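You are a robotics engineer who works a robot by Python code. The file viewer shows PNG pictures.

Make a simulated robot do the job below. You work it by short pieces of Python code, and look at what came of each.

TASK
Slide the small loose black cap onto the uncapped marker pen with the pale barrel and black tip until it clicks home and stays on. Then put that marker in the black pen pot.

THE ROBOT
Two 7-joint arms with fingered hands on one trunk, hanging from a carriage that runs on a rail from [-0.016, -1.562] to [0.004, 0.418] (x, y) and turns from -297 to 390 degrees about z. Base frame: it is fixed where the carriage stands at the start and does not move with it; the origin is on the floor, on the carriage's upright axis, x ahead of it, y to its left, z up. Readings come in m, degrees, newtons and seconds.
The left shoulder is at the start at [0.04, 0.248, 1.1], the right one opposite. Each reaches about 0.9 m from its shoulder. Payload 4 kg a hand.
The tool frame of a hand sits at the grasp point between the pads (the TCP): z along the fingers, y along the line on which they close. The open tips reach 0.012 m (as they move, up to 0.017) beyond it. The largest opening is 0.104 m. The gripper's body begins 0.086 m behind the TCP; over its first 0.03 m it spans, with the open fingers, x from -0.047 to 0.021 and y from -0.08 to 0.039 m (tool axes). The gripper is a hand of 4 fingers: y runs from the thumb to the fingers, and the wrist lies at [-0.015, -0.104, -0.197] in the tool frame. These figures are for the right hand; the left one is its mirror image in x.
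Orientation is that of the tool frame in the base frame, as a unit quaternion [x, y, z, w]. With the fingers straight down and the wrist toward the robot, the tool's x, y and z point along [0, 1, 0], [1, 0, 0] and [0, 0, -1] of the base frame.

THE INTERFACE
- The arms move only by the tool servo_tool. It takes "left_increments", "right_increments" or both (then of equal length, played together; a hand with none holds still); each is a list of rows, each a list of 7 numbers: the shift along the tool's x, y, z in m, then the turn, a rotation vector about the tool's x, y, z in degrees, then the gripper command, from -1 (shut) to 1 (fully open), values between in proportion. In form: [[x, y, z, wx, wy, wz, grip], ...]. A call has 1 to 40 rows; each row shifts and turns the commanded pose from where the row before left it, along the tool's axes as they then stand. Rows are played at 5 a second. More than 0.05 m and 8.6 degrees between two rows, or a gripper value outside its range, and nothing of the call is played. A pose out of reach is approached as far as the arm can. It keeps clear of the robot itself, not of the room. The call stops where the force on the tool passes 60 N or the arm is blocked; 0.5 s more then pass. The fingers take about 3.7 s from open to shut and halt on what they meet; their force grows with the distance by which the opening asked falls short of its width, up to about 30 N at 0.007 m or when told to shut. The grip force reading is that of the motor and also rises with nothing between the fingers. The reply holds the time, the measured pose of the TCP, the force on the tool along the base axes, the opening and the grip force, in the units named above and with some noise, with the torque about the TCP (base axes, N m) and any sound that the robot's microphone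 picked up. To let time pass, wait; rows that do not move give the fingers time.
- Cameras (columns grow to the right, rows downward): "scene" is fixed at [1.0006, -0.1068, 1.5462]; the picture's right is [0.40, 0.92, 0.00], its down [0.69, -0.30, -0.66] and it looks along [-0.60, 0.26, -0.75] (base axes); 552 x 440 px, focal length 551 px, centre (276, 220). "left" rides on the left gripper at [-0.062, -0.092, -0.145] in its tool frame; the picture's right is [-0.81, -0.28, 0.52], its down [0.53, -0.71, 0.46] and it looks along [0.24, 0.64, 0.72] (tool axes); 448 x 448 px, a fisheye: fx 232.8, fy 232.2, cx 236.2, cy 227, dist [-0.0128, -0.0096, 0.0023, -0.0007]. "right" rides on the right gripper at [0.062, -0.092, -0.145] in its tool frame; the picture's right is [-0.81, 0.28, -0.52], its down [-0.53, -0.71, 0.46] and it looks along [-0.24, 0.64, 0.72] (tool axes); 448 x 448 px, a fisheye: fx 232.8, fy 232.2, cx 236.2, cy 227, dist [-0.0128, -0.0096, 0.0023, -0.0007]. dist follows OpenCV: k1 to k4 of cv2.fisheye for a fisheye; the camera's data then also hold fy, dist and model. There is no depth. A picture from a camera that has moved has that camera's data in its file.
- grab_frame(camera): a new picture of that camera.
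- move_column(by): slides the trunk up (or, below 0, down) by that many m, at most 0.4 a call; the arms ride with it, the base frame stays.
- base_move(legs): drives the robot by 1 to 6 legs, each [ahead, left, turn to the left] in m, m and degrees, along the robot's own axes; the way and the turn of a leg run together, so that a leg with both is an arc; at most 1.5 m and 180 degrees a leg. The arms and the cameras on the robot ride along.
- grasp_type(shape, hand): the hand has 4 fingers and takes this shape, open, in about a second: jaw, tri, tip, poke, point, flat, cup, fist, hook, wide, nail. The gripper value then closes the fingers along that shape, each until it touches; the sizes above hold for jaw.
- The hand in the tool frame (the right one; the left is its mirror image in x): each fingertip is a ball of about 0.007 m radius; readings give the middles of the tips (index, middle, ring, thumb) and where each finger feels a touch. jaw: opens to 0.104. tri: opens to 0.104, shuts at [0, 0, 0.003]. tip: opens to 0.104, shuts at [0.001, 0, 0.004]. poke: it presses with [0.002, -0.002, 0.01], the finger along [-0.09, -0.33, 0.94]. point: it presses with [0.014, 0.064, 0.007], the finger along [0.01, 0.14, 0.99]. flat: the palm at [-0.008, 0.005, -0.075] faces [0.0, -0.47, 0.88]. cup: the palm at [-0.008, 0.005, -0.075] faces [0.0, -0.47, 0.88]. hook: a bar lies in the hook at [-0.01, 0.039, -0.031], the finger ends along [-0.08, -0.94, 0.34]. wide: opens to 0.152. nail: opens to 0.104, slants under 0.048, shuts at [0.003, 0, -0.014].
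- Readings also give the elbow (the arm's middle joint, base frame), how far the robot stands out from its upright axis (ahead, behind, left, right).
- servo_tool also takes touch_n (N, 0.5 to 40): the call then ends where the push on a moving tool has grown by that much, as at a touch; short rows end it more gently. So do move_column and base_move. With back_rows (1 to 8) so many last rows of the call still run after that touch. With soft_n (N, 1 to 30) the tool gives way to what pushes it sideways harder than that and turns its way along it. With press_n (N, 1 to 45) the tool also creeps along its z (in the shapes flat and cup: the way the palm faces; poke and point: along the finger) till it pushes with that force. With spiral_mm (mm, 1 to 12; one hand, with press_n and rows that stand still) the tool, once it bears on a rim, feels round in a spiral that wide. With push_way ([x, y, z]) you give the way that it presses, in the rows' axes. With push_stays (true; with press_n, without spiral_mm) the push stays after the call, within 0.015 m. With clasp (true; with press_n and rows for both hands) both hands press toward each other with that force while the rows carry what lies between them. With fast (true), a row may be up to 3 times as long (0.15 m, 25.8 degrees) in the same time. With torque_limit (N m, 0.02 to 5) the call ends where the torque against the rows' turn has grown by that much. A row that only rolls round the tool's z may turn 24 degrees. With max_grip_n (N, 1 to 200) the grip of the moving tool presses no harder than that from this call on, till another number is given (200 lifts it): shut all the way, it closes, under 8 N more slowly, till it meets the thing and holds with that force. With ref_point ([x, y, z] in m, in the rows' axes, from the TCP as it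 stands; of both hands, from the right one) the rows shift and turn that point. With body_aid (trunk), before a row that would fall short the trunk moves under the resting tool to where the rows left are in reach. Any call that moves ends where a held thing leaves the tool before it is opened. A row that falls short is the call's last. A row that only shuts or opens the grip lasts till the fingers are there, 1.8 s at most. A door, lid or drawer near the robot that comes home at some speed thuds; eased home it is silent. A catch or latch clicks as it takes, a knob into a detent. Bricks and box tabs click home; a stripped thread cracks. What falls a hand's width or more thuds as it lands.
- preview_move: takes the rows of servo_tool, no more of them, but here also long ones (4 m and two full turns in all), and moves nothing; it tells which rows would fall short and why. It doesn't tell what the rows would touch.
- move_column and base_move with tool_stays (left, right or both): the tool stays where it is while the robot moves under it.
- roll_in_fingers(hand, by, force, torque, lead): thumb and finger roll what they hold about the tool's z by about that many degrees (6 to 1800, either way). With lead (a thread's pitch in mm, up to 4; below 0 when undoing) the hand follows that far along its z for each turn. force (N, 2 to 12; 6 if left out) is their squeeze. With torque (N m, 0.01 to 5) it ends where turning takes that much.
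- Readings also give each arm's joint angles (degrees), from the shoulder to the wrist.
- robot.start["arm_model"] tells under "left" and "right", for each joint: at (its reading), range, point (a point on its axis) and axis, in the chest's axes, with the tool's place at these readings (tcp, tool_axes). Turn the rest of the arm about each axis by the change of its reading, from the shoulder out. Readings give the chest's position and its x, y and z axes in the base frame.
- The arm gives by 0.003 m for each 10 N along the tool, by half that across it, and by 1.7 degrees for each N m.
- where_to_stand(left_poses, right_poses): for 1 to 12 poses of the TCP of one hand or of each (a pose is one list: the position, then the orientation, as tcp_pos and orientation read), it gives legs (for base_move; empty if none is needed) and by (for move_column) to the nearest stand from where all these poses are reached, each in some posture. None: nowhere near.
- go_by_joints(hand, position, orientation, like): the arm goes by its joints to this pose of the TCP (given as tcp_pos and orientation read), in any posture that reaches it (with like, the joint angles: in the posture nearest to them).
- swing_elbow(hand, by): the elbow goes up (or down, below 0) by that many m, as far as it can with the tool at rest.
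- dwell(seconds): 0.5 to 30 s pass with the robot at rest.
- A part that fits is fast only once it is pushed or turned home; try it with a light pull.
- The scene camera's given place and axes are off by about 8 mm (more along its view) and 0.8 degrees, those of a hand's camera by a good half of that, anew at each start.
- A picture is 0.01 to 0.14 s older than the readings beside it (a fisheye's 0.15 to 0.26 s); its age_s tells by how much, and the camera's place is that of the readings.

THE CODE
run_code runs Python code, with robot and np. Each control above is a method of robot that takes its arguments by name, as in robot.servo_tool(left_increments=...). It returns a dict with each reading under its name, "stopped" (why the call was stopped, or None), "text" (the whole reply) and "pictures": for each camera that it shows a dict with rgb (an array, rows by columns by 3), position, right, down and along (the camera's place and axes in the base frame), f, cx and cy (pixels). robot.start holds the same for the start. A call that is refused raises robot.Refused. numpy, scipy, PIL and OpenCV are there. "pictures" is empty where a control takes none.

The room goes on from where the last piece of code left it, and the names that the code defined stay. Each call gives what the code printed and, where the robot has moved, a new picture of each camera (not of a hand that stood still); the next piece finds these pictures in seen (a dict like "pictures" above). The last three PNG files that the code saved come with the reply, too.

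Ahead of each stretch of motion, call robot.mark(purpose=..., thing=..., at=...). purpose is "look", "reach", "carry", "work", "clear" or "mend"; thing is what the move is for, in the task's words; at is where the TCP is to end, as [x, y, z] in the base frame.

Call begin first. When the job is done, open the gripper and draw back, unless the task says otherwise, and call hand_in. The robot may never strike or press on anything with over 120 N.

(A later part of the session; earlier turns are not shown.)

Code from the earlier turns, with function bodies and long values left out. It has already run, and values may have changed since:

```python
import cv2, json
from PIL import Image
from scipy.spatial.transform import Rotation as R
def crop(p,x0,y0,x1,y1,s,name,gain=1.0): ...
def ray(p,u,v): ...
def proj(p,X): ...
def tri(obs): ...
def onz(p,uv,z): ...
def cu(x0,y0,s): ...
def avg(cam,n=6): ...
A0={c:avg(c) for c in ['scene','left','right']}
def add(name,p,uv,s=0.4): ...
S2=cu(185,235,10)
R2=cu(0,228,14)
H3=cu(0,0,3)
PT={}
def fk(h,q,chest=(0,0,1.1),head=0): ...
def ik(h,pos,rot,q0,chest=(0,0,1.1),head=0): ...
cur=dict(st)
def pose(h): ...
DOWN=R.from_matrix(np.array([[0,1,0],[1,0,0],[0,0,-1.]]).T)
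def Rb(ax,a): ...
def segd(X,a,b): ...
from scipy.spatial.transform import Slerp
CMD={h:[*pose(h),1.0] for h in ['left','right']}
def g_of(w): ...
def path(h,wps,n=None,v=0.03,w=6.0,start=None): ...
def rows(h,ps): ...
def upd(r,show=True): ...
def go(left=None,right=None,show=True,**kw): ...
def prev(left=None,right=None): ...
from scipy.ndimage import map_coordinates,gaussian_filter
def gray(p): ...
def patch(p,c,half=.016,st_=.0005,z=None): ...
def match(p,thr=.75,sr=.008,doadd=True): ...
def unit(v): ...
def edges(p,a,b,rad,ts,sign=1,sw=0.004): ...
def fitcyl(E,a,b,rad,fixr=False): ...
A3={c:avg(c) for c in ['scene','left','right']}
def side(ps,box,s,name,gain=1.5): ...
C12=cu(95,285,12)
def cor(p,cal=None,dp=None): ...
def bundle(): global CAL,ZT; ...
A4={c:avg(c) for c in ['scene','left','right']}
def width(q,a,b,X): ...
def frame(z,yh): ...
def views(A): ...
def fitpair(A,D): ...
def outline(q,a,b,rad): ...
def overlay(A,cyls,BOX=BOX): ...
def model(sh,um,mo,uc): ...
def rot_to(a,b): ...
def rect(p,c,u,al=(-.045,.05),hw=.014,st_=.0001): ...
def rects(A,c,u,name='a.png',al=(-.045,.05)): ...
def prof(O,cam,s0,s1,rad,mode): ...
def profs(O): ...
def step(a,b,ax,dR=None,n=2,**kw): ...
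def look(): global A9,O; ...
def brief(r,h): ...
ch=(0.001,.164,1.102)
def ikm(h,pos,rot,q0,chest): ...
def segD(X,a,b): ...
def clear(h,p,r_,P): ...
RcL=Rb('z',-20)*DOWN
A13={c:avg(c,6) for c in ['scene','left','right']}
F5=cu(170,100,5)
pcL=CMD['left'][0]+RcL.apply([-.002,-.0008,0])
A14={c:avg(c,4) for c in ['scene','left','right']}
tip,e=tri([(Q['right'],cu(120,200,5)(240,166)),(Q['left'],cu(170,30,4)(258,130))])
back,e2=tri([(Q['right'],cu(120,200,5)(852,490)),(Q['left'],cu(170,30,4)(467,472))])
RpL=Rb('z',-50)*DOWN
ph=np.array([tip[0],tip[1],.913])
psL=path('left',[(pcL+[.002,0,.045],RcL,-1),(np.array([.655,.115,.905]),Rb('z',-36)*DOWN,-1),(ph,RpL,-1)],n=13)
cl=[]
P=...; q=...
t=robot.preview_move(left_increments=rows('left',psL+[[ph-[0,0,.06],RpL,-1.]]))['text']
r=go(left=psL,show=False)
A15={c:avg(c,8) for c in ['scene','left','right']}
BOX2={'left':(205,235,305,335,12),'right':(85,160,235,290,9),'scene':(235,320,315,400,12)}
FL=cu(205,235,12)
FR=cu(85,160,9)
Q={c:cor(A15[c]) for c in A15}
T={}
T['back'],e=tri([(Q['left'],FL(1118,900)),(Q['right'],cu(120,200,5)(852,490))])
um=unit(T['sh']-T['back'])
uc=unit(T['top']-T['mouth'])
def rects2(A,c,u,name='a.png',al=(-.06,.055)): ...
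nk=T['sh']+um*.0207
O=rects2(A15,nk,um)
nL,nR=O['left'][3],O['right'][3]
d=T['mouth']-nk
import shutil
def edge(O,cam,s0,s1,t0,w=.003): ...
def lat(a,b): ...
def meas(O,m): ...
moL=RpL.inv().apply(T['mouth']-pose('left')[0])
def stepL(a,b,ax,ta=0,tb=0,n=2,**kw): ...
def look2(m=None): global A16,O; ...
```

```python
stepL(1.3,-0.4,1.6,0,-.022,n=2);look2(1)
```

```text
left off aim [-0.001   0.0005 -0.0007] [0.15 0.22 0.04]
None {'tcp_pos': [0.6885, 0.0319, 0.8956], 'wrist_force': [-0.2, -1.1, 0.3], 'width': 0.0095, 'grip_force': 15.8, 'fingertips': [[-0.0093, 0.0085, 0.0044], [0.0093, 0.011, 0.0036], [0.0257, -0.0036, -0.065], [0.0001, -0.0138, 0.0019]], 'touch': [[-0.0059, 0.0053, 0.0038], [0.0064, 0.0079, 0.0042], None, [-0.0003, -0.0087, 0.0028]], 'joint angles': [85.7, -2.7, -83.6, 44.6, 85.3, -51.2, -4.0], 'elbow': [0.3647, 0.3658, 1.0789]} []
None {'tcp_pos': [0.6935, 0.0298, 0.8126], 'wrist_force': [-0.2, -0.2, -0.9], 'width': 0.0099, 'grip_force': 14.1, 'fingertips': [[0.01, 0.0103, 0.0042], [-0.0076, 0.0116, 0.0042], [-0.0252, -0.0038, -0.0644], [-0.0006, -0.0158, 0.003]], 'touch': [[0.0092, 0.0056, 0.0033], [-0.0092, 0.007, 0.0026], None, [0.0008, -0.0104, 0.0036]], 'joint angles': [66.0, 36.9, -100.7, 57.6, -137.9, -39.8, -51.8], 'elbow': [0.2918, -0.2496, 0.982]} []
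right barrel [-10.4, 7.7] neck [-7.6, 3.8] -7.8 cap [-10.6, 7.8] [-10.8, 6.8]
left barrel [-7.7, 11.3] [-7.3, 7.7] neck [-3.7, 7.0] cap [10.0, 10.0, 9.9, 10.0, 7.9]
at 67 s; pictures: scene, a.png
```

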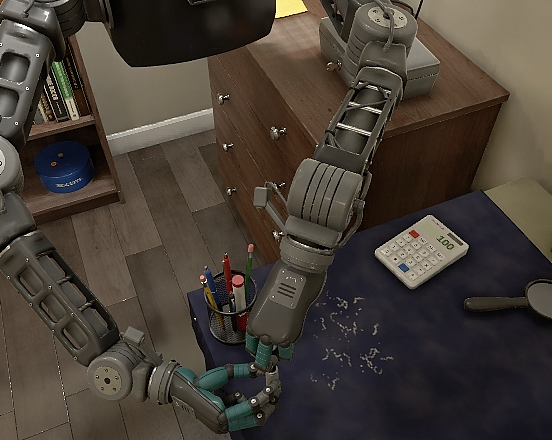

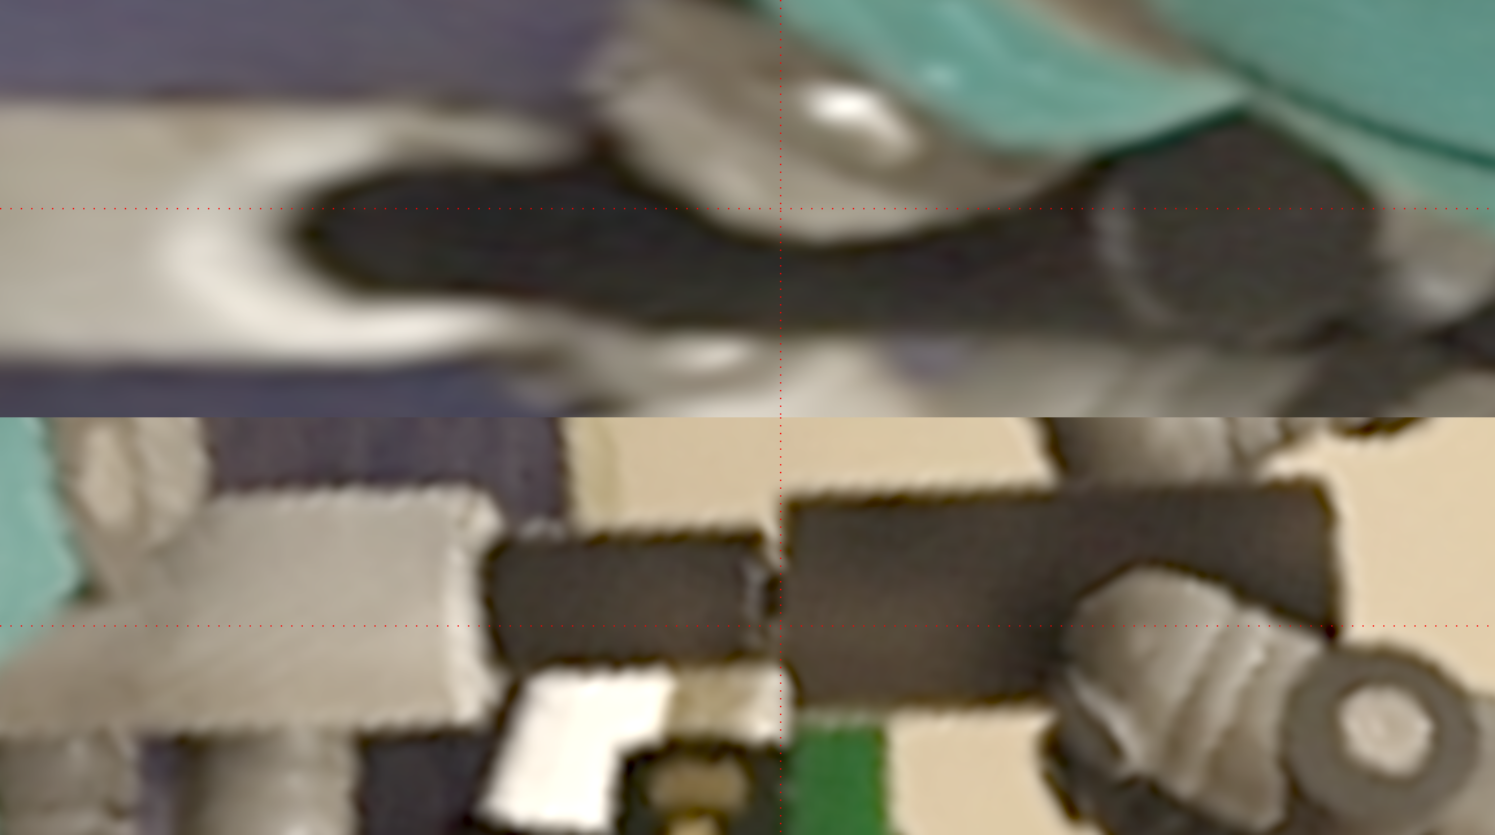

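```python
uax=unit(um+lat(0,-.025));p0=CMD['left'][0]+lat(0,-.00025);Rin=CMD['left'][1];z0=cur['left_tcp_pos'][2]
r=go(left=[[p0-uax*s_*1e-3,Rin,-1.0] for s_ in [1,2.2,3.6,5.2,7,9,11,13,15,17]],touch_n=11,show=False)
brief(r,'left');brief(r,'right');print('went',z0-cur['left_tcp_pos'][2])
if r['stopped']: CMD['left']=[p0-uax*(z0-cur['left_tcp_pos'][2]),Rin,-1.0]
look2()
```

```text
left off aim [-0.0019  0.0006  0.0001] [-0.06 -0.22  0.05]
None {'tcp_pos': [0.6878, 0.032, 0.8794], 'wrist_force': [-0.4, -0.5, 0.2], 'width': 0.0093, 'grip_force': 15.1, 'fingertips': [[-0.0093, 0.0085, 0.0044], [0.0093, 0.011, 0.0036], [0.0257, -0.0036, -0.065], [0.0003, -0.0152, 0.0027]], 'touch': [[-0.0051, 0.006, 0.004], [0.0062, 0.0078, 0.0044], None, [-0.0002, -0.0095, 0.0036]], 'joint angles': [84.1, -2.5, -84.0, 44.9, 84.1, -49.5, -3.9], 'elbow': [0.3614, 0.3681, 1.0712]} []
None {'tcp_pos': [0.6935, 0.03, 0.8126], 'wrist_force': [-0.9, 0.7, 1.9], 'width': 0.0091, 'grip_force': 14.2, 'fingertips': [[0.01, 0.0103, 0.0042], [-0.0084, 0.0134, 0.0041], [-0.0252, -0.0038, -0.0644], [-0.0006, -0.0158, 0.003]], 'touch': [[0.0093, 0.0064, 0.0024], [-0.0096, 0.007, 0.0027], None, [0.0011, -0.0111, 0.0031]], 'joint angles': [66.0, 36.9, -100.7, 57.6, -137.8, -39.8, -51.8], 'elbow': [0.2918, -0.2496, 0.982]} []
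went 0.016199999999999992
at 69 s; pictures: scene, left, a.png
```

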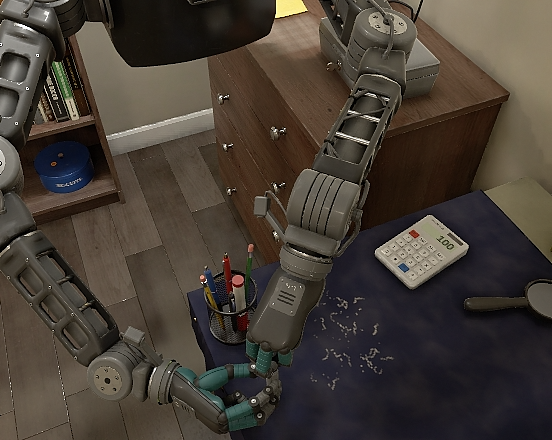

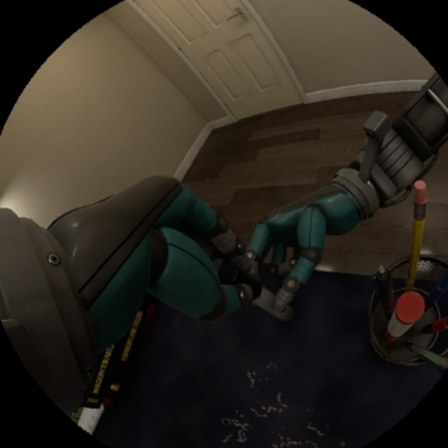

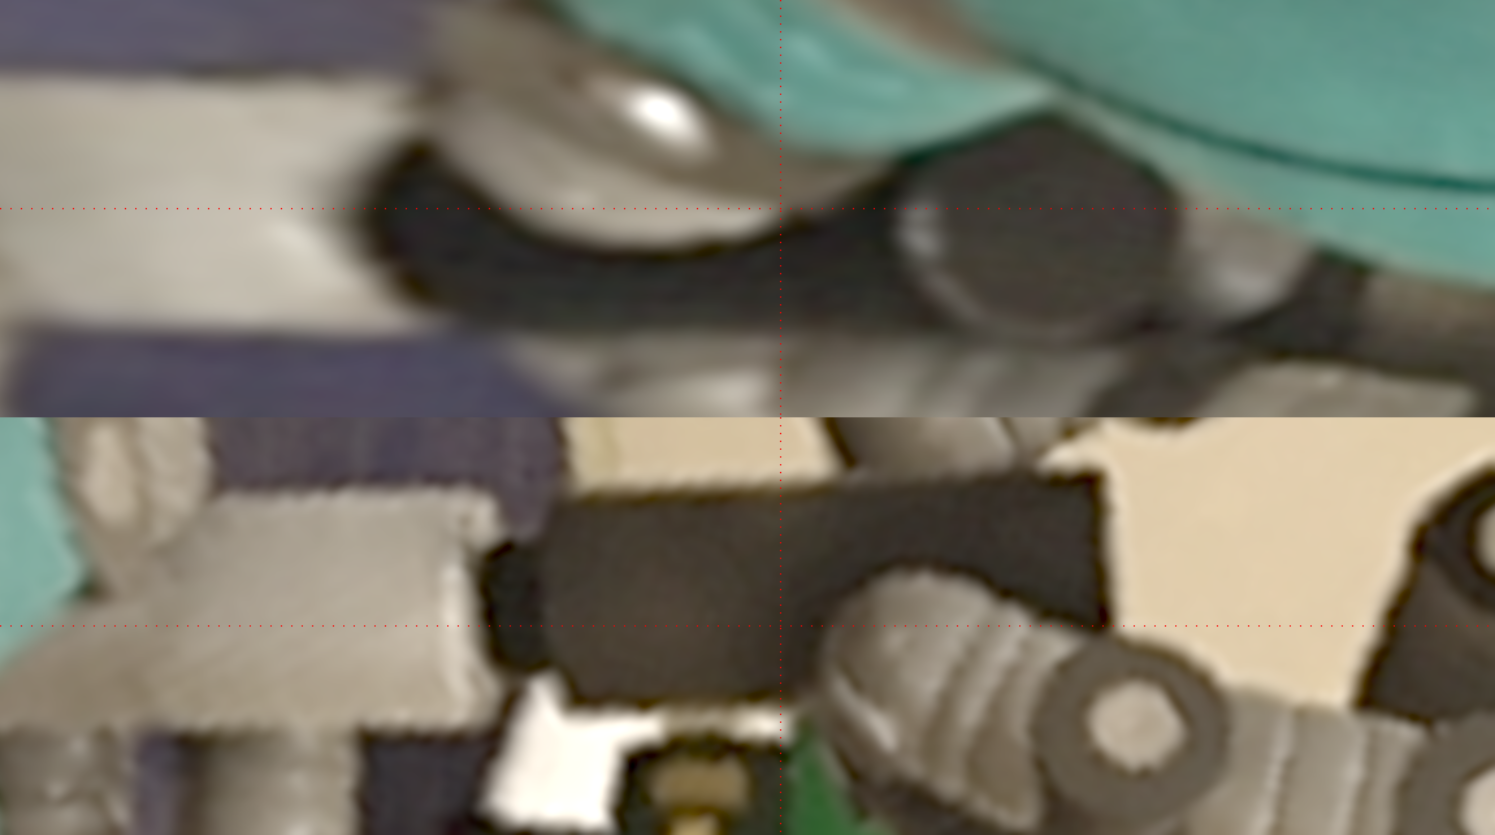

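```python
p0=CMD['left'][0]+lat(-.0005,.0002);z0=cur['left_tcp_pos'][2]
r=go(left=[[p0-uax*s_*1e-3,Rin,-1.0] for s_ in [1.5,3,4.5,6,7.3,8.6,9.8,11]],touch_n=18)
print('went',z0-cur['left_tcp_pos'][2])
if r['stopped']: CMD['left']=[p0-uax*(z0-cur['left_tcp_pos'][2]),Rin,-1.0]
look2()
```

```text
clock: 71.2
left_tcp_pos: [0.6925, 0.0321, 0.8749]
left_orientation: [0.939, 0.343, 0.011, 0.033]
left_wrist_force: [-0.8, 1.0, 8.3]
left_torque: [0.02, 0.01, 0.02]
left_width: 0.0087
left_grip_force: 22.0
left_shape: tri
left_fingertips: [[-0.0093, 0.008, 0.0043], [0.0096, 0.0117, 0.0035], [0.0257, -0.0036, -0.065], [0.0002, -0.013, 0.0022]]
left_touch: [[-0.0065, 0.007, 0.0046], [0.0071, 0.007, 0.0048], -, [0.0005, -0.0079, 0.0032]]
left_joint angles: [83.4, -2.6, -83.8, 44.4, 83.8, -48.9, -4.3]
left_elbow: [0.3636, 0.3673, 1.0673]
right_tcp_pos: [0.6949, 0.0286, 0.8128]
right_orientation: [0.516, 0.477, 0.51, -0.497]
right_wrist_force: [0.2, -0.9, 0.3]
right_torque: [-0.03, 0.03, 0.0]
right_width: 0.0095
right_grip_force: 14.4
right_shape: tri
right_fingertips: [[0.0094, 0.0117, 0.0039], [-0.009, 0.0117, 0.0042], [-0.0252, -0.0038, -0.0644], [0.0008, -0.0152, 0.0026]]
right_touch: [[0.0089, 0.0068, 0.0032], [-0.0094, 0.0072, 0.0033], -, [0.0012, -0.011, 0.0041]]
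right_joint angles: [66.0, 36.8, -100.8, 57.5, -137.9, -39.8, -51.8]
right_elbow: [0.2918, -0.2496, 0.982]
left joints allow a turn about the tool's z of: [20.0, -70.0]
trunk travel left (down, up): [-0.383, 0.38]
robot x, y, heading: [-0.0016, 0.1671, -0.1]
stands out: [0.743, 0.094, 0.307, 0.488]
chest position: [0.0021, 0.1635, 1.1023]
chest axes: [[1.0, 0.0002, 0.0006], [-0.0002, 1.0, 0.0], [-0.0006, 0.0, 1.0]]
left off aim [0.0021 0.0004 0.0066] [-0.13 -0.36  0.16]
went 0.0044999999999999485
at 71 s; pictures: scene, left, a.png
```

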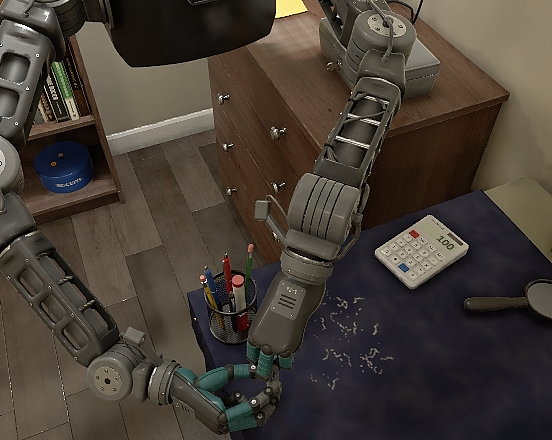

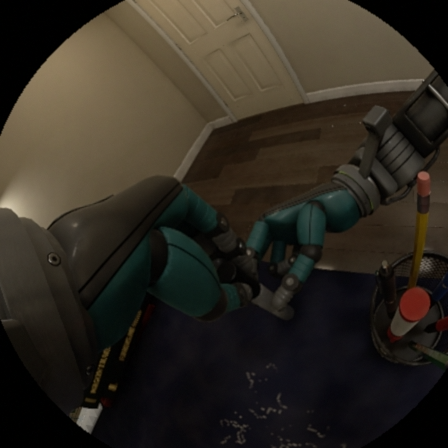

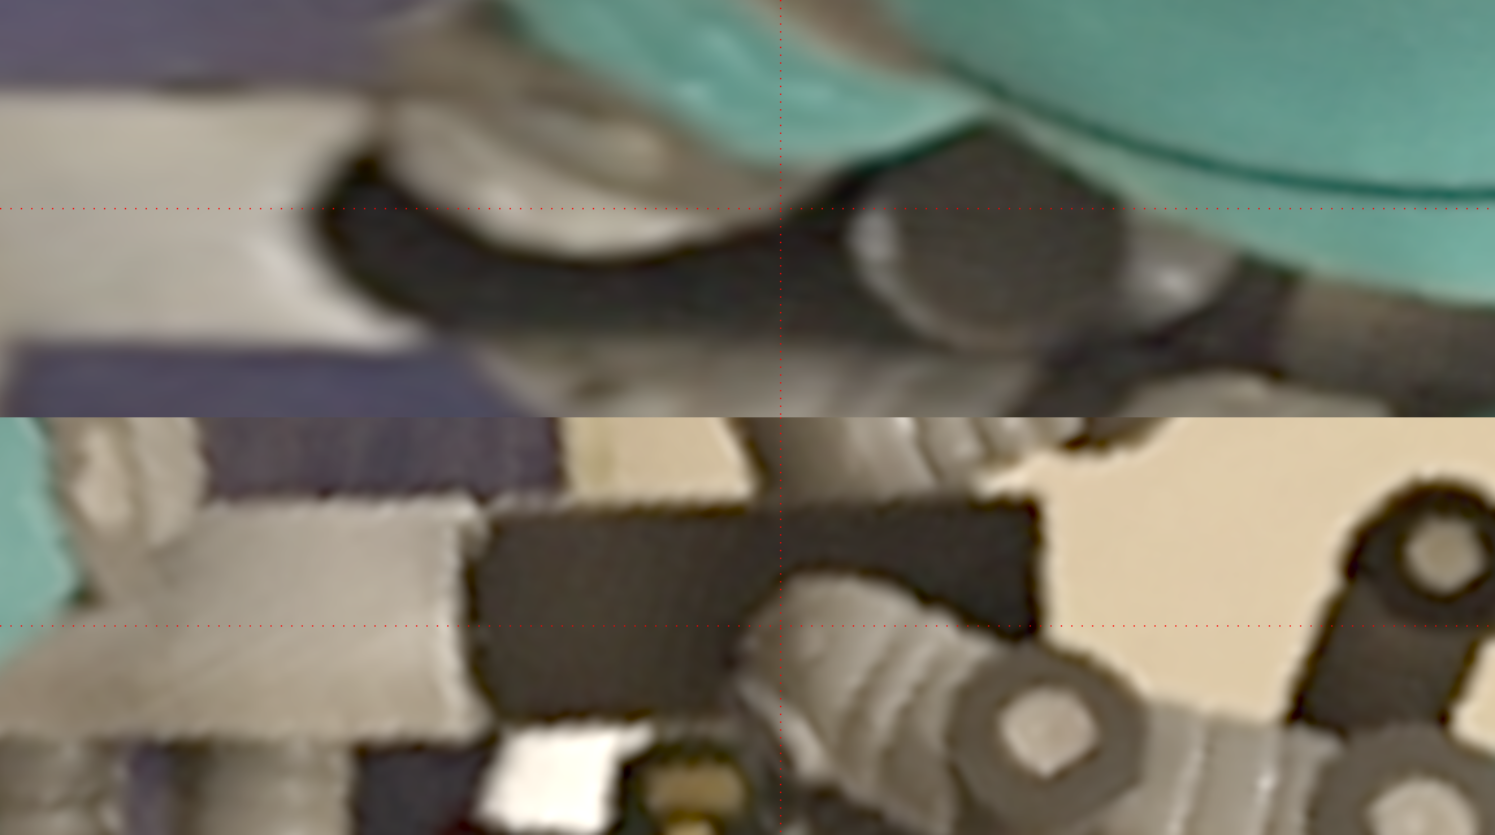

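```python
p0=CMD['left'][0];z0=cur['left_tcp_pos'][2]
r=go(left=[[p0-uax*s_*1e-3,Rin,-1.0] for s_ in [1.2,2.4,3.6,4.8,6,7]],touch_n=13)
print('went',z0-cur['left_tcp_pos'][2])
look2()
```

```text
clock: 72.6
left_tcp_pos: [0.6914, 0.0316, 0.8708]
left_orientation: [0.939, 0.342, 0.012, 0.035]
left_wrist_force: [-0.5, 1.4, 15.6]
left_torque: [0.07, 0.05, 0.03]
left_width: 0.0088
left_grip_force: 21.3
left_shape: tri
left_fingertips: [[-0.0093, 0.008, 0.0043], [0.0096, 0.0117, 0.0035], [0.0257, -0.0036, -0.065], [0.0008, -0.0134, 0.0019]]
left_touch: [[-0.0057, 0.0055, 0.0026], [0.0066, 0.0078, 0.0027], -, [0.001, -0.0078, 0.003]]
left_joint angles: [83.1, -2.8, -83.7, 44.1, 83.6, -48.6, -4.5]
left_elbow: [0.3624, 0.369, 1.0683]
right_tcp_pos: [0.6965, 0.0294, 0.8151]
right_orientation: [0.516, 0.477, 0.51, -0.497]
right_wrist_force: [1.2, -0.5, 0.0]
right_torque: [0.0, 0.05, 0.01]
right_width: 0.0102
right_grip_force: 14.3
right_shape: tri
right_fingertips: [[0.0079, 0.0113, 0.0045], [-0.0097, 0.0123, 0.0026], [-0.0252, -0.0038, -0.0644], [0.0001, -0.0158, 0.0034]]
right_touch: [[0.0075, 0.0073, 0.0033], [-0.009, 0.0071, 0.0028], -, [0.0008, -0.0108, 0.004]]
right_joint angles: [65.9, 36.8, -100.7, 57.5, -137.8, -39.9, -51.8]
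right_elbow: [0.2934, -0.2558, 0.9821]
left joints allow a turn about the tool's z of: [20.0, -70.0]
trunk travel left (down, up): [-0.383, 0.38]
robot x, y, heading: [-0.0016, 0.1671, -0.1]
stands out: [0.744, 0.094, 0.307, 0.488]
chest position: [0.0017, 0.1654, 1.1009]
chest axes: [[1.0, 0.0003, 0.0012], [-0.0003, 1.0, 0.0], [-0.0012, 0.0, 1.0]]
heard: snap
left off aim [ 0.0008 -0.0001  0.0095] [-0.3  -0.55  0.05]
went 0.0040999999999999925
at 73 s; pictures: scene, a.png
```

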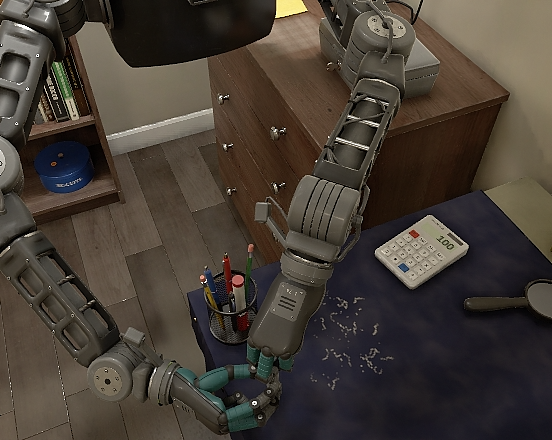

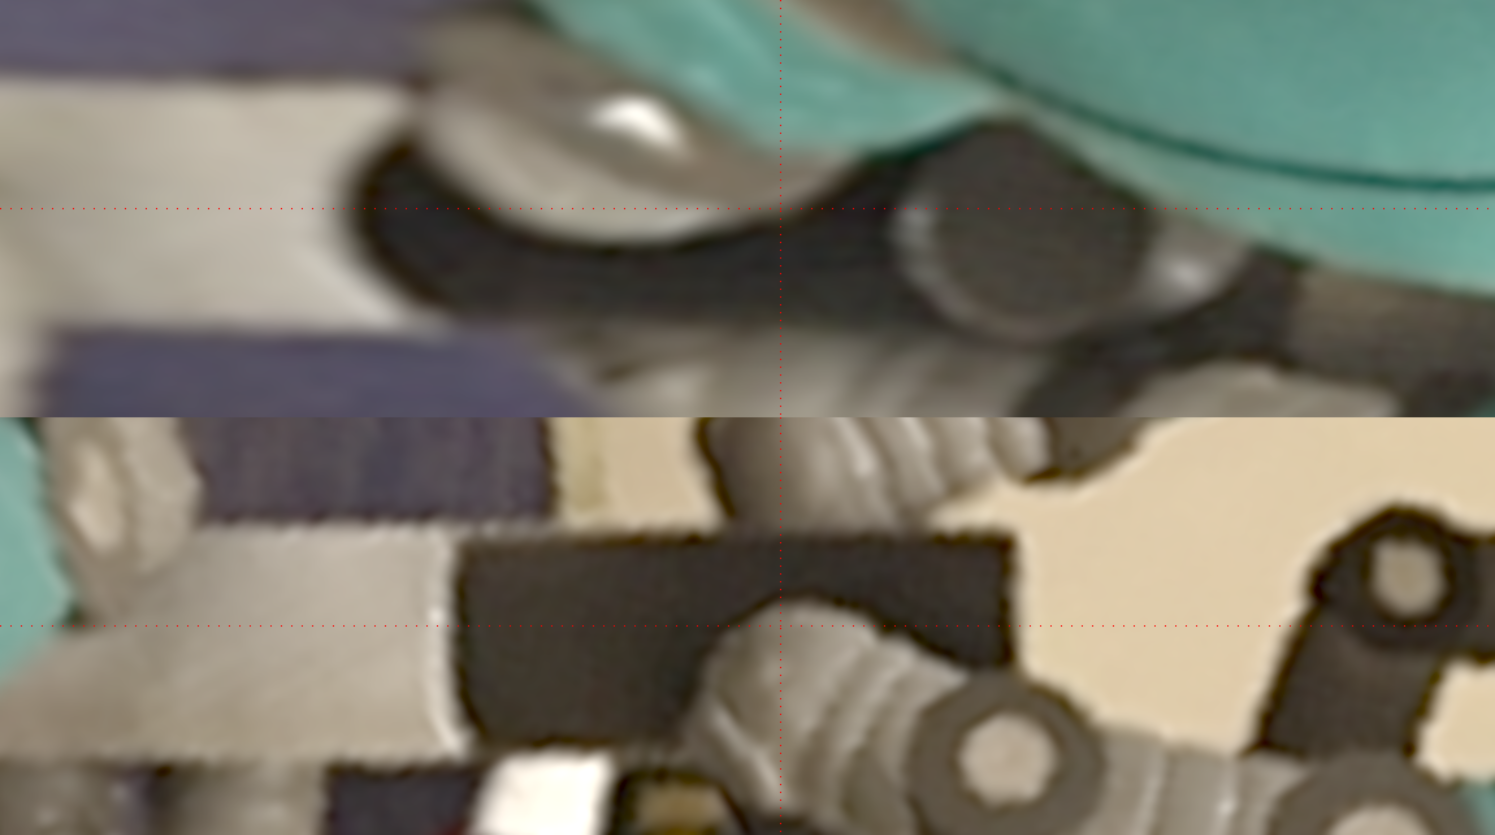

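```python
p0=CMD['left'][0]
robot.mark(purpose='work',thing='the cap, tried with a light pull',at=(p0+uax*.015).tolist())
r=go(left=[[p0+uax*s_*1e-3,Rin,-1.0] for s_ in [3,7,11,13.5,15,15,15]],show=False)
brief(r,'left');brief(r,'right')
look2()
A17={c:avg(c,6) for c in ['scene','left','right']}
crop(A17['left'],355,160,448,390,6,'b.png',1.9)
```

```text
left off aim [-0.0005  0.0005 -0.0023] [-0.12 -0.37 -0.06]
None {'tcp_pos': [0.6897, 0.0322, 0.874], 'wrist_force': [1.5, -0.8, -2.2], 'mean force': [1.63, -0.33, -2.47], 'width': 0.008, 'grip_force': 21.5, 'fingertips': [[-0.0075, 0.009, 0.0044], [0.0073, 0.0127, 0.0037], [0.0254, -0.0037, -0.0663], [0.0, -0.0136, 0.0023]], 'touch': [[-0.0047, 0.0074, 0.0039], [0.0051, 0.0075, 0.0033], None, [0.0005, -0.0088, 0.0031]], 'joint angles': [83.4, -2.4, -83.5, 44.9, 83.4, -49.3, -4.1], 'elbow': [0.3616, 0.3688, 1.0664]} []
None {'tcp_pos': [0.6933, 0.029, 0.8136], 'wrist_force': [-1.4, 0.9, 1.8], 'mean force': [-1.31, 0.19, 2.34], 'width': 0.0103, 'grip_force': 13.9, 'fingertips': [[0.0089, 0.0103, 0.0039], [-0.0091, 0.0132, 0.0041], [-0.0252, -0.0038, -0.0644], [0.0001, -0.0158, 0.0034]], 'touch': [[0.0082, 0.0058, 0.0023], [-0.0088, 0.007, 0.0036], None, [-0.0008, -0.0108, 0.0037]], 'joint angles': [66.0, 37.0, -100.7, 57.7, -137.8, -39.8, -51.9], 'elbow': [0.2905, -0.2544, 0.9852]} []
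at 74 s; pictures: scene, left, a.png, b.png
```

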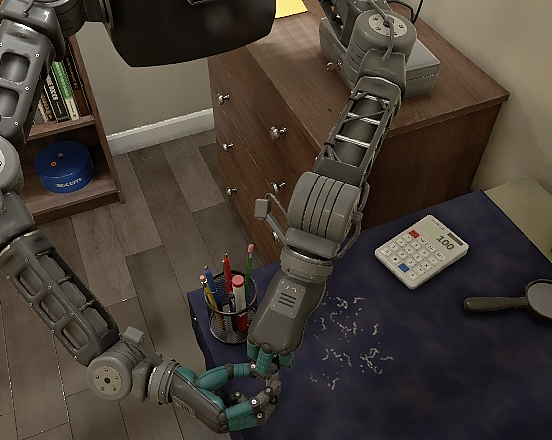

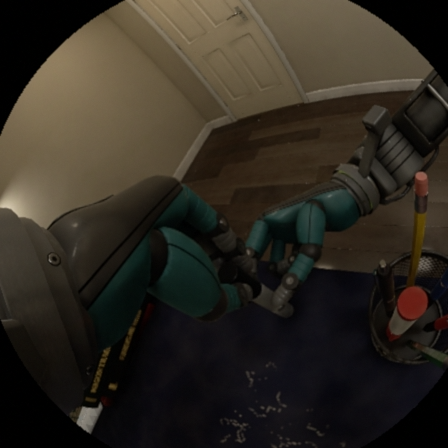

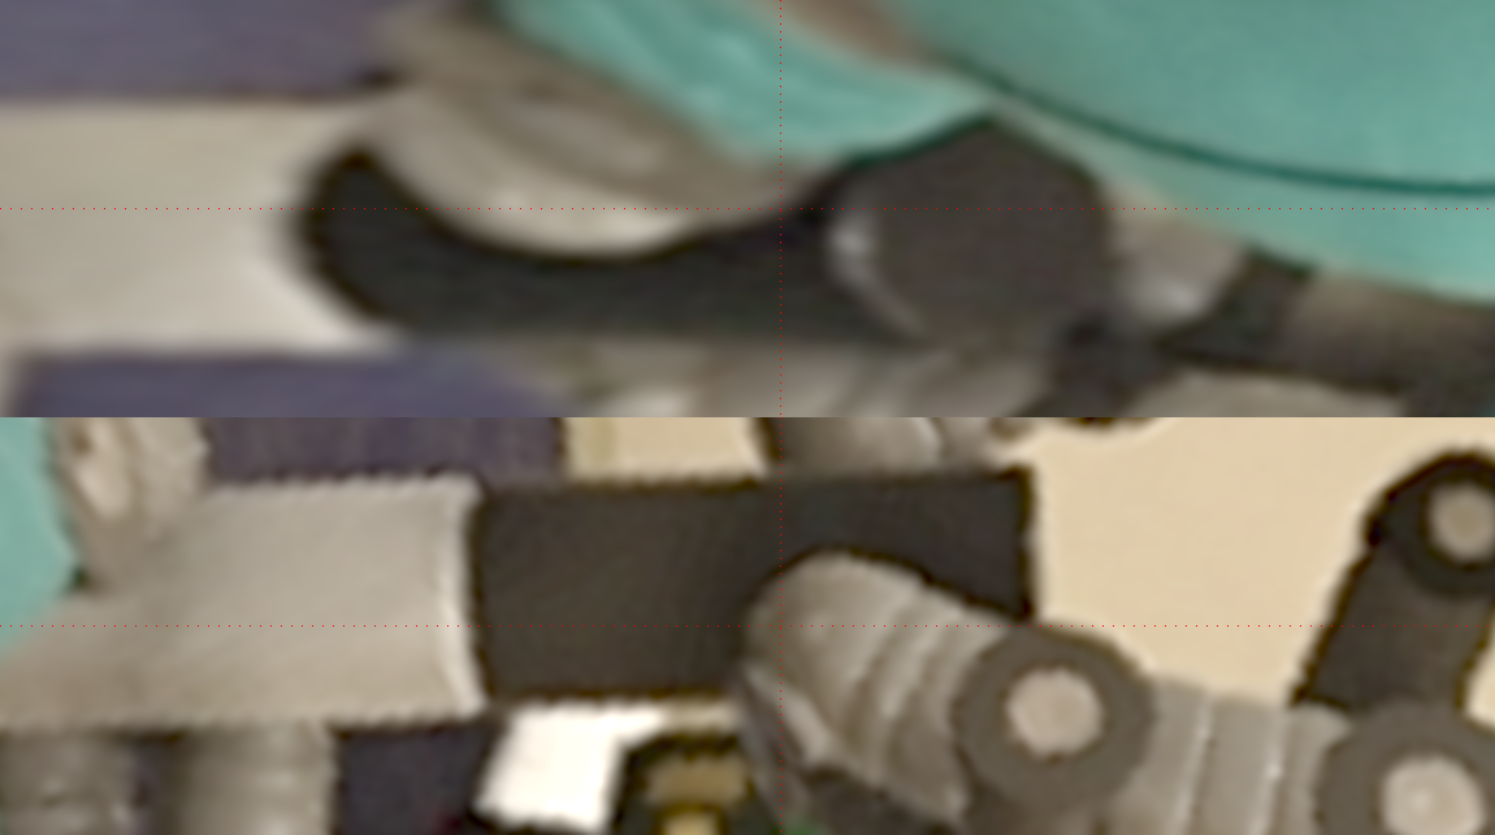

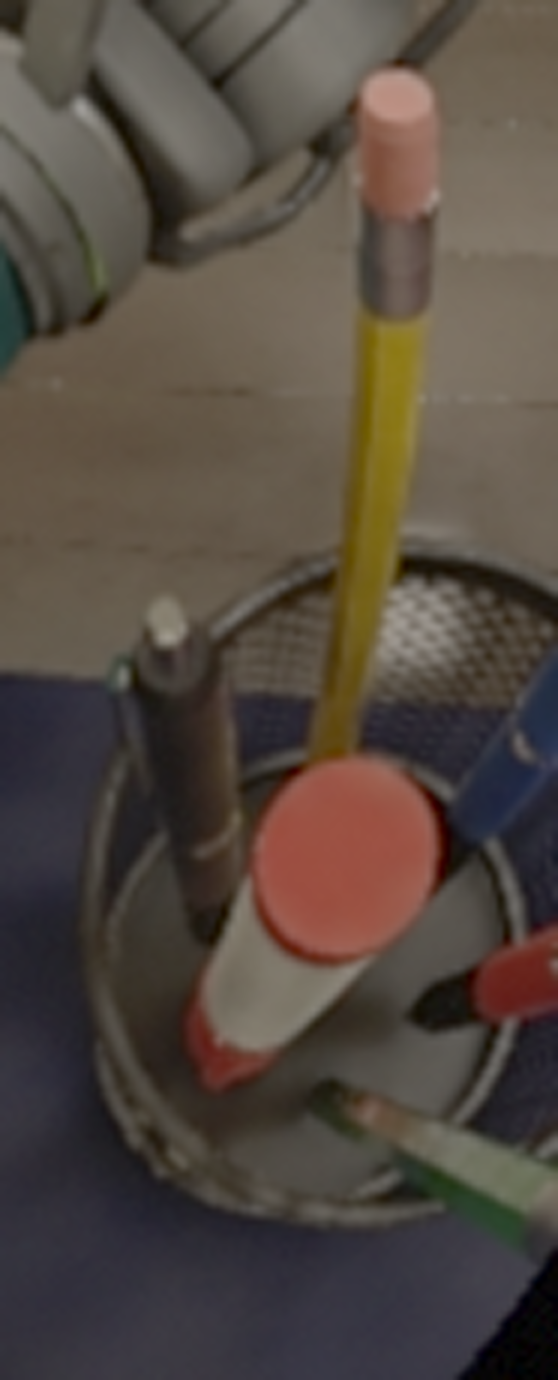

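```python
F17=cu(355,160,6)
s0=lambda uv:(cor(A0['scene']),S2(*uv));r3=lambda uv:(cor(A3['right']),C12(*uv));r4=lambda uv:(cor(A4['right']),H3(*uv));l13=lambda uv:(cor(A13['left']),F5(*uv));l17=lambda uv:(cor(A17['left']),F17(*uv));r0=lambda uv:(cor(A0['right']),R2(*uv))
BOT={'yeltop':[s0((398,955)),r3((545,537))],'blacktop':[s0((510,978)),r3((527,400))],'redtop':[s0((578,925)),r3((418,395)),r4((850,1108)),l13((1080,590))],
'greentop':[r3((316,462)),r4((818,1146)),l13((1128,668))],'redpentop':[r4((846,1190)),l13((1222,640)),l17((408,1020))],'bluetop':[r3((465,615)),s0((378,835)),r0((678,795))]}
RAD={'yeltop':.004,'greentop':.004,'redtop':.009,'blacktop':.005,'bluetop':.005,'redpentop':.005}
pc0=(PT['potrim']+PT['potbot'])/2;print(PT['potrim'],PT['potbot'])
PB={}
for k,o in BOT.items():
    PB[k],e=tri(o);print(k,'bottom',((PB[k]-pc0)[:2]*1000).round(1),PB[k][2].round(3),'top',((PT[k]-pc0)[:2]*1000).round(1),PT[k][2].round(3),e)
OP=np.array([[*(PB[k]+(PT[k]-PB[k])*t),RAD[k]] for k in PB for t in np.linspace(0,1,45)])
def sd(a,b):
    X=OP[:,:3];t=np.clip((X-a)@(b-a)/((b-a)@(b-a)),0,1);return (np.linalg.norm(X-a-t[:,None]*(b-a),axis=1)-OP[:,3]).min()
from scipy.optimize import minimize
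def mk(x): return np.array([pc0[0]+x[0],pc0[1]+x[1],.754]),np.array([pc0[0]+x[2],pc0[1]+x[3],.887])
res=[]
rng=np.random.default_rng(0)
for _ in range(60):
    x0=np.tile(rng.uniform(-.028,.028,2),2)
    f=lambda x:-min(sd(*mk(x)),.0385-np.hypot(x[0],x[1]),.0385-np.hypot(*(x[:2]*.3+x[2:]*.7)))+.0091
    s=minimize(f,x0,method='Nelder-Mead',options=dict(xatol=1e-4,fatol=1e-5,initial_simplex=np.vstack([x0,x0+.004*np.eye(4)])));res.append((s.fun,s.x))
seen_=[]
for f_,x in sorted(res,key=lambda a:a[0]):
    if all(np.linalg.norm(x[:2]-y[:2])>.012 for y in seen_): seen_.append(x);print('clear mm',round(-f_*1000,1),(x*1000).round(1))
im=np.full((600,1800,3),255,np.uint8)
for j,z in enumerate([.765,.843,.885]):
    c=lambda p:(int(300+600*j+(p[0]-pc0[0])*5500),int(300-(p[1]-pc0[1])*5500))
    cv2.circle(im,c(pc0),int(.04*5500),(0,0,0),2)
    for k in PB:
        p=PB[k]+(PT[k]-PB[k])*(z-PB[k][2])/(PT[k][2]-PB[k][2]);cv2.circle(im,c(p),int(RAD[k]*5500),(200,0,0),2);cv2.putText(im,k[:-3],c(p),0,.6,(0,0,0))
Image.fromarray(im).save('a.png')
```

```text
[0.5518 0.0274 0.8423] [0.5522 0.0268 0.7495]
yeltop bottom [  4.8 -18.3] 0.747 top [ 11.9 -41.7] 0.924 [0.0001, 0.0001]
blacktop bottom [20.6 -4.5] 0.755 top [32.6 -9.3] 0.894 [0.0002, 0.0002]
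redtop bottom [12.7  9.8] 0.751 top [13.   9.3] 0.888 [0.0009, 0.0008, 0.0018, 0.0016]
greentop bottom [-5.8 17.6] 0.749 top [-12.   41.8] 0.924 [0.0006, 0.001, 0.0016]
redpentop bottom [-20.5   4.4] 0.757 top [-36.    9.1] 0.893 [0.0018, 0.0025, 0.0011]
bluetop bottom [-14.8 -13.6] 0.753 top [-24.4 -26. ] 0.892 [0.0016, 0.0005, 0.0016]
clear mm 2.4 [ -5.   -0.5   3.2 -14.4]
clear mm 1.1 [ 6.  27.7  6.9 27.5]
clear mm 0.9 [ 20.2 -20.1  19.7 -20.7]
clear mm 0.9 [ -7.3 -27.6  -6.1 -27.9]
clear mm 0.7 [-20.8  19.8 -20.3  20.3]
clear mm -0.0 [-28.3  -7.9 -28.3  -8.1]
clear mm -0.9 [29.6  6.5 29.8  5.6]
clear mm -2.2 [21.8 22.9 22.5 22.2]
clear mm -4.1 [ 9.4 -6.7 23.8 -1.3]
at 74 s; pictures: a.png
```

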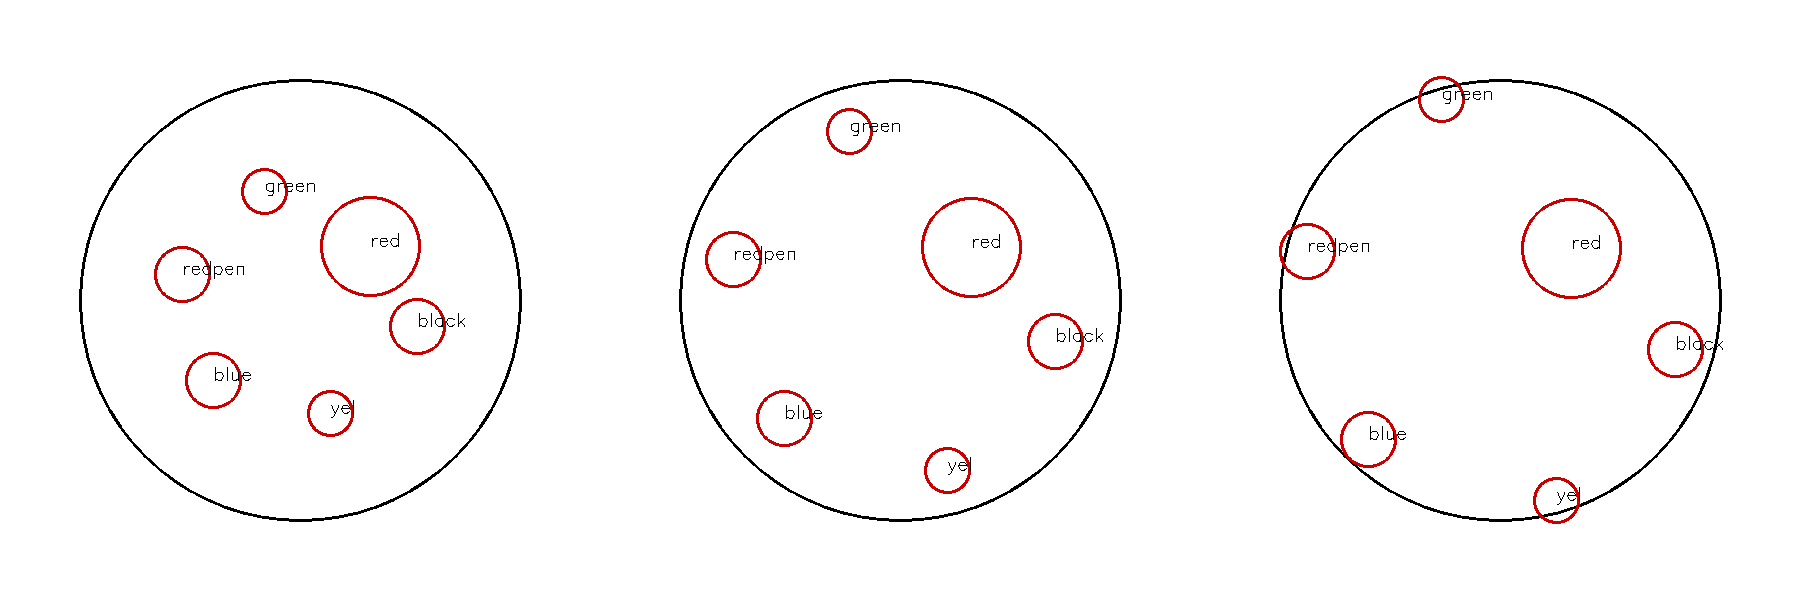

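```python
def handpts(op):
    C=[[(-.0085,.011+op,.004,.0073),(-.009,.0205+op*.85,-.013,.008),(-.010,.031+op*.5,-.036,.009),(-.011,.022,-.078,.01)],
       [(.0085,.012+op,.004,.0073),(.009,.025+op*.85,-.011,.008),(.011,.041+op*.5,-.034,.009),(.012,.027,-.076,.01)],
       [(.025,-.004,-.065,.0075),(.028,0,-.042,.008),(.034,.025,-.038,.009),(.035,.02,-.08,.01)],
       [(0,-.0135-op,.003,.008),(0,-.024-op*.8,-.017,.0095),(0,-.037-op*.4,-.043,.012),(0,-.035,-.095,.014)]]
    return np.array([np.array(a)*(1-t)+np.array(b)*t for c in C for a,b in zip(c,c[1:]) for t in np.linspace(0,1,6)])
HP=np.vstack([handpts(0),handpts(.006)]);OPt=OP[OP[:,2]>.85]
pL,rL=pose('left');uT=rL.inv().apply(unit(um+lat(0,-.028)));print(uT)
gT=np.array([0,.0005,.0035])  # marker axis at the fingertips
def place(x,yaw,h):
    a,b=mk(x);u_=unit(b-a);R0=Rb('z',yaw)*DOWN;R_=rot_to(R0.apply(uT),u_)*R0
    return a+u_*(.120+h)-R_.apply(gT),R_,u_
def hclear(p,R_):
    H=p+R_.apply(HP[:,:3]);return (np.linalg.norm(H[:,None]-OPt[None,:,:3],axis=2)-HP[:,3:4]-OPt[None,:,3]).min()
for h in [0,.008,.016,.024]:
    out=[]
    for yaw in range(-110,50,10):
        def f(t):
            x=np.array([-.004,-.0015,*t]);return -min(min(hclear(*place(x,yaw,h+d)[:2]) for d in (0,.012)),sd(*mk(x))-.0091+.004)
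        s=min((minimize(f,t0,method='Nelder-Mead',options=dict(xatol=3e-4,fatol=1e-4,initial_simplex=np.vstack([t0,t0+.005*np.eye(2)]))) for t0 in [np.array([-.012,-.003]),np.array([-.005,-.012])]),key=lambda s:s.fun)
        out.append((round(-s.fun*1000,1),yaw,(s.x*1000).round(0).tolist()))
    print(h,[(float(a),b,c) for a,b,c in sorted(out,reverse=True)[:6]])
```

```text
[-0.0174  0.0489 -0.9986]
0 [(3.2, 30, [-26.0, -8.0]), (2.1, -70, [-19.0, 14.0]), (1.6, -110, [-5.0, 11.0]), (1.5, -60, [-14.0, 3.0]), (1.0, 40, [-26.0, -7.0]), (0.7, -10, [-21.0, -11.0])]
0.008 [(5.1, -30, [29.0, -28.0]), (4.3, -110, [-4.0, -37.0]), (4.2, 30, [-24.0, -6.0]), (3.8, 20, [-27.0, -8.0]), (3.6, -90, [-5.0, -44.0]), (3.0, -70, [-19.0, 12.0])]
0.016 [(5.4, 20, [-25.0, -8.0]), (5.2, 30, [-23.0, -4.0]), (4.4, 10, [-23.0, -8.0]), (4.3, -70, [-19.0, 10.0]), (3.6, 0, [-19.0, -12.0]), (3.6, -90, [-5.0, -42.0])]
0.024 [(6.1, 30, [-22.0, -3.0]), (6.1, 20, [-21.0, -5.0]), (6.1, 10, [-21.0, -7.0]), (5.6, 0, [-18.0, -9.0]), (5.0, -70, [-18.0, 8.0]), (4.8, -60, [-10.0, 0.0])]
at 74 s; pictures: none, as the robot has not moved
```

```python
xs=np.array([-.004,-.0015,-.016,.006]);pf,Rf,uf=place(xs,-65,0);print(pf,[round(hclear(*place(xs,-65,h)[:2]),4) for h in (0,.008,.016,.024)],sd(*mk(xs))-.0091)
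botT=gT-uT*.120
bh=np.array([pc0[0]-.010,pc0[1]+.001,.912]);phv=bh-Rf.apply(botT)
pl=CMD['left'][0]
psL=path('left',[(pl+[0,0,.09],Rin,-1),(np.array([.645,.032,1.04]),Slerp([0,1],R.concatenate([Rin,Rf]))(.4),-1),(phv+[.02,0,.014],Rf,-1),(phv,Rf,-1)],n=18)
pr=CMD['right'][0]+[0,-.10,.03]
t=robot.preview_move(left_increments=rows('left',psL+[[pf,Rf,-1.]]))['text'];print(t);assert t.startswith('every row')
print(np.array([a[0]+a[1].apply(botT) for a in psL[7:]]))
robot.mark(purpose='clear',thing='the marker pen',at=pr.tolist())
r=go(right=[[CMD['right'][0],CMD['right'][1],g_of(.042)]],show=False);brief(r,'right')
psR=path('right',[(pr,CMD['right'][1],g_of(.06))],n=8);psR+=[psR[-1]]*10
robot.mark(purpose='carry',thing='the capped marker, to the black pen pot',at=pf.tolist())
r=go(left=psL,right=psR,show=False);brief(r,'left');brief(r,'right')
A18={c:avg(c,6) for c in ['scene','left','right']}
pL,rL=pose('left');b_=pL+rL.apply(botT)
overlay(A18,[(b_,b_+rL.apply(uT)*.092,.009)],{'left':(210,240,340,370,9),'right':(0,200,260,448,4),'scene':(180,170,290,350,7)})
```

```text
[0.5367 0.0332 0.8767] [np.float64(-0.0008), np.float64(0.0004), np.float64(0.0022), np.float64(0.0039)] 0.0020991226145929635
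every row is in reach
left fingertips at the last pose, as now bent (base frame): [[0.532, 0.023, 0.873], [0.547, 0.026, 0.874], [0.55, 0.056, 0.942], [0.53, 0.046, 0.872]]
[[0.683  0.0298 0.8814]
 [0.6705 0.0293 0.9014]
 [0.6565 0.0288 0.9145]
 [0.6422 0.0284 0.9188]
 [0.6242 0.0284 0.9216]
 [0.6047 0.0286 0.9237]
 [0.5863 0.0287 0.9251]
 [0.5707 0.0285 0.9258]
 [0.5585 0.0281 0.9254]
 [0.549  0.0281 0.9187]
 [0.542  0.0281 0.912 ]]
right off aim [0.0016 0.0002 0.0004] [0.23 0.21 0.08]
None {'tcp_pos': [0.6936, 0.0302, 0.8132], 'wrist_force': [0.5, -0.5, 0.1], 'mean force': [0.16, 0.18, 0.8], 'width': 0.0425, 'grip_force': 0.1, 'fingertips': [[0.0089, 0.0283, 0.0035], [-0.0078, 0.028, 0.0043], [-0.0249, -0.0072, -0.0553], [-0.0002, -0.0289, 0.003]], 'joint angles': [66.0, 36.9, -100.7, 57.6, -137.8, -39.8, -51.8], 'elbow': [0.2905, -0.2544, 0.9852]} []
left off aim [-0.003   0.0016 -0.0008] [ 0.12 -0.12  0.27]
right off aim [ 0.0012 -0.0017  0.0011] [0.23 0.21 0.08]
None {'tcp_pos': [0.5277, 0.0373, 1.0339], 'wrist_force': [0.1, -0.5, -0.8], 'width': 0.0083, 'grip_force': 15.1, 'fingertips': [[-0.0077, 0.0079, 0.0038], [0.01, 0.0131, 0.0041], [0.0243, -0.0039, -0.0652], [0.0012, -0.0131, 0.0022]], 'touch': [[-0.0052, 0.0054, 0.0041], [0.0076, 0.0089, 0.0041], None, [0.0014, -0.0085, 0.0029]], 'joint angles': [97.4, 17.4, -81.1, 90.5, 87.3, -57.2, 10.4], 'elbow': [0.3551, 0.4808, 1.1434]} []
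None {'tcp_pos': [0.6932, -0.0717, 0.8439], 'wrist_force': [-0.8, 0.0, 0.3], 'width': 0.0579, 'grip_force': 0.0, 'fingertips': [[0.0096, 0.0374, 0.0043], [-0.0078, 0.0368, 0.0039], [-0.0249, -0.0072, -0.0553], [0.0006, -0.0369, 0.0021]], 'joint angles': [70.8, 44.5, -105.3, 55.0, -142.6, -48.3, -41.9], 'elbow': [0.2767, -0.2915, 1.0084]} []
at 80 s; pictures: scene, right, left, a.png, b.png, c.png
```

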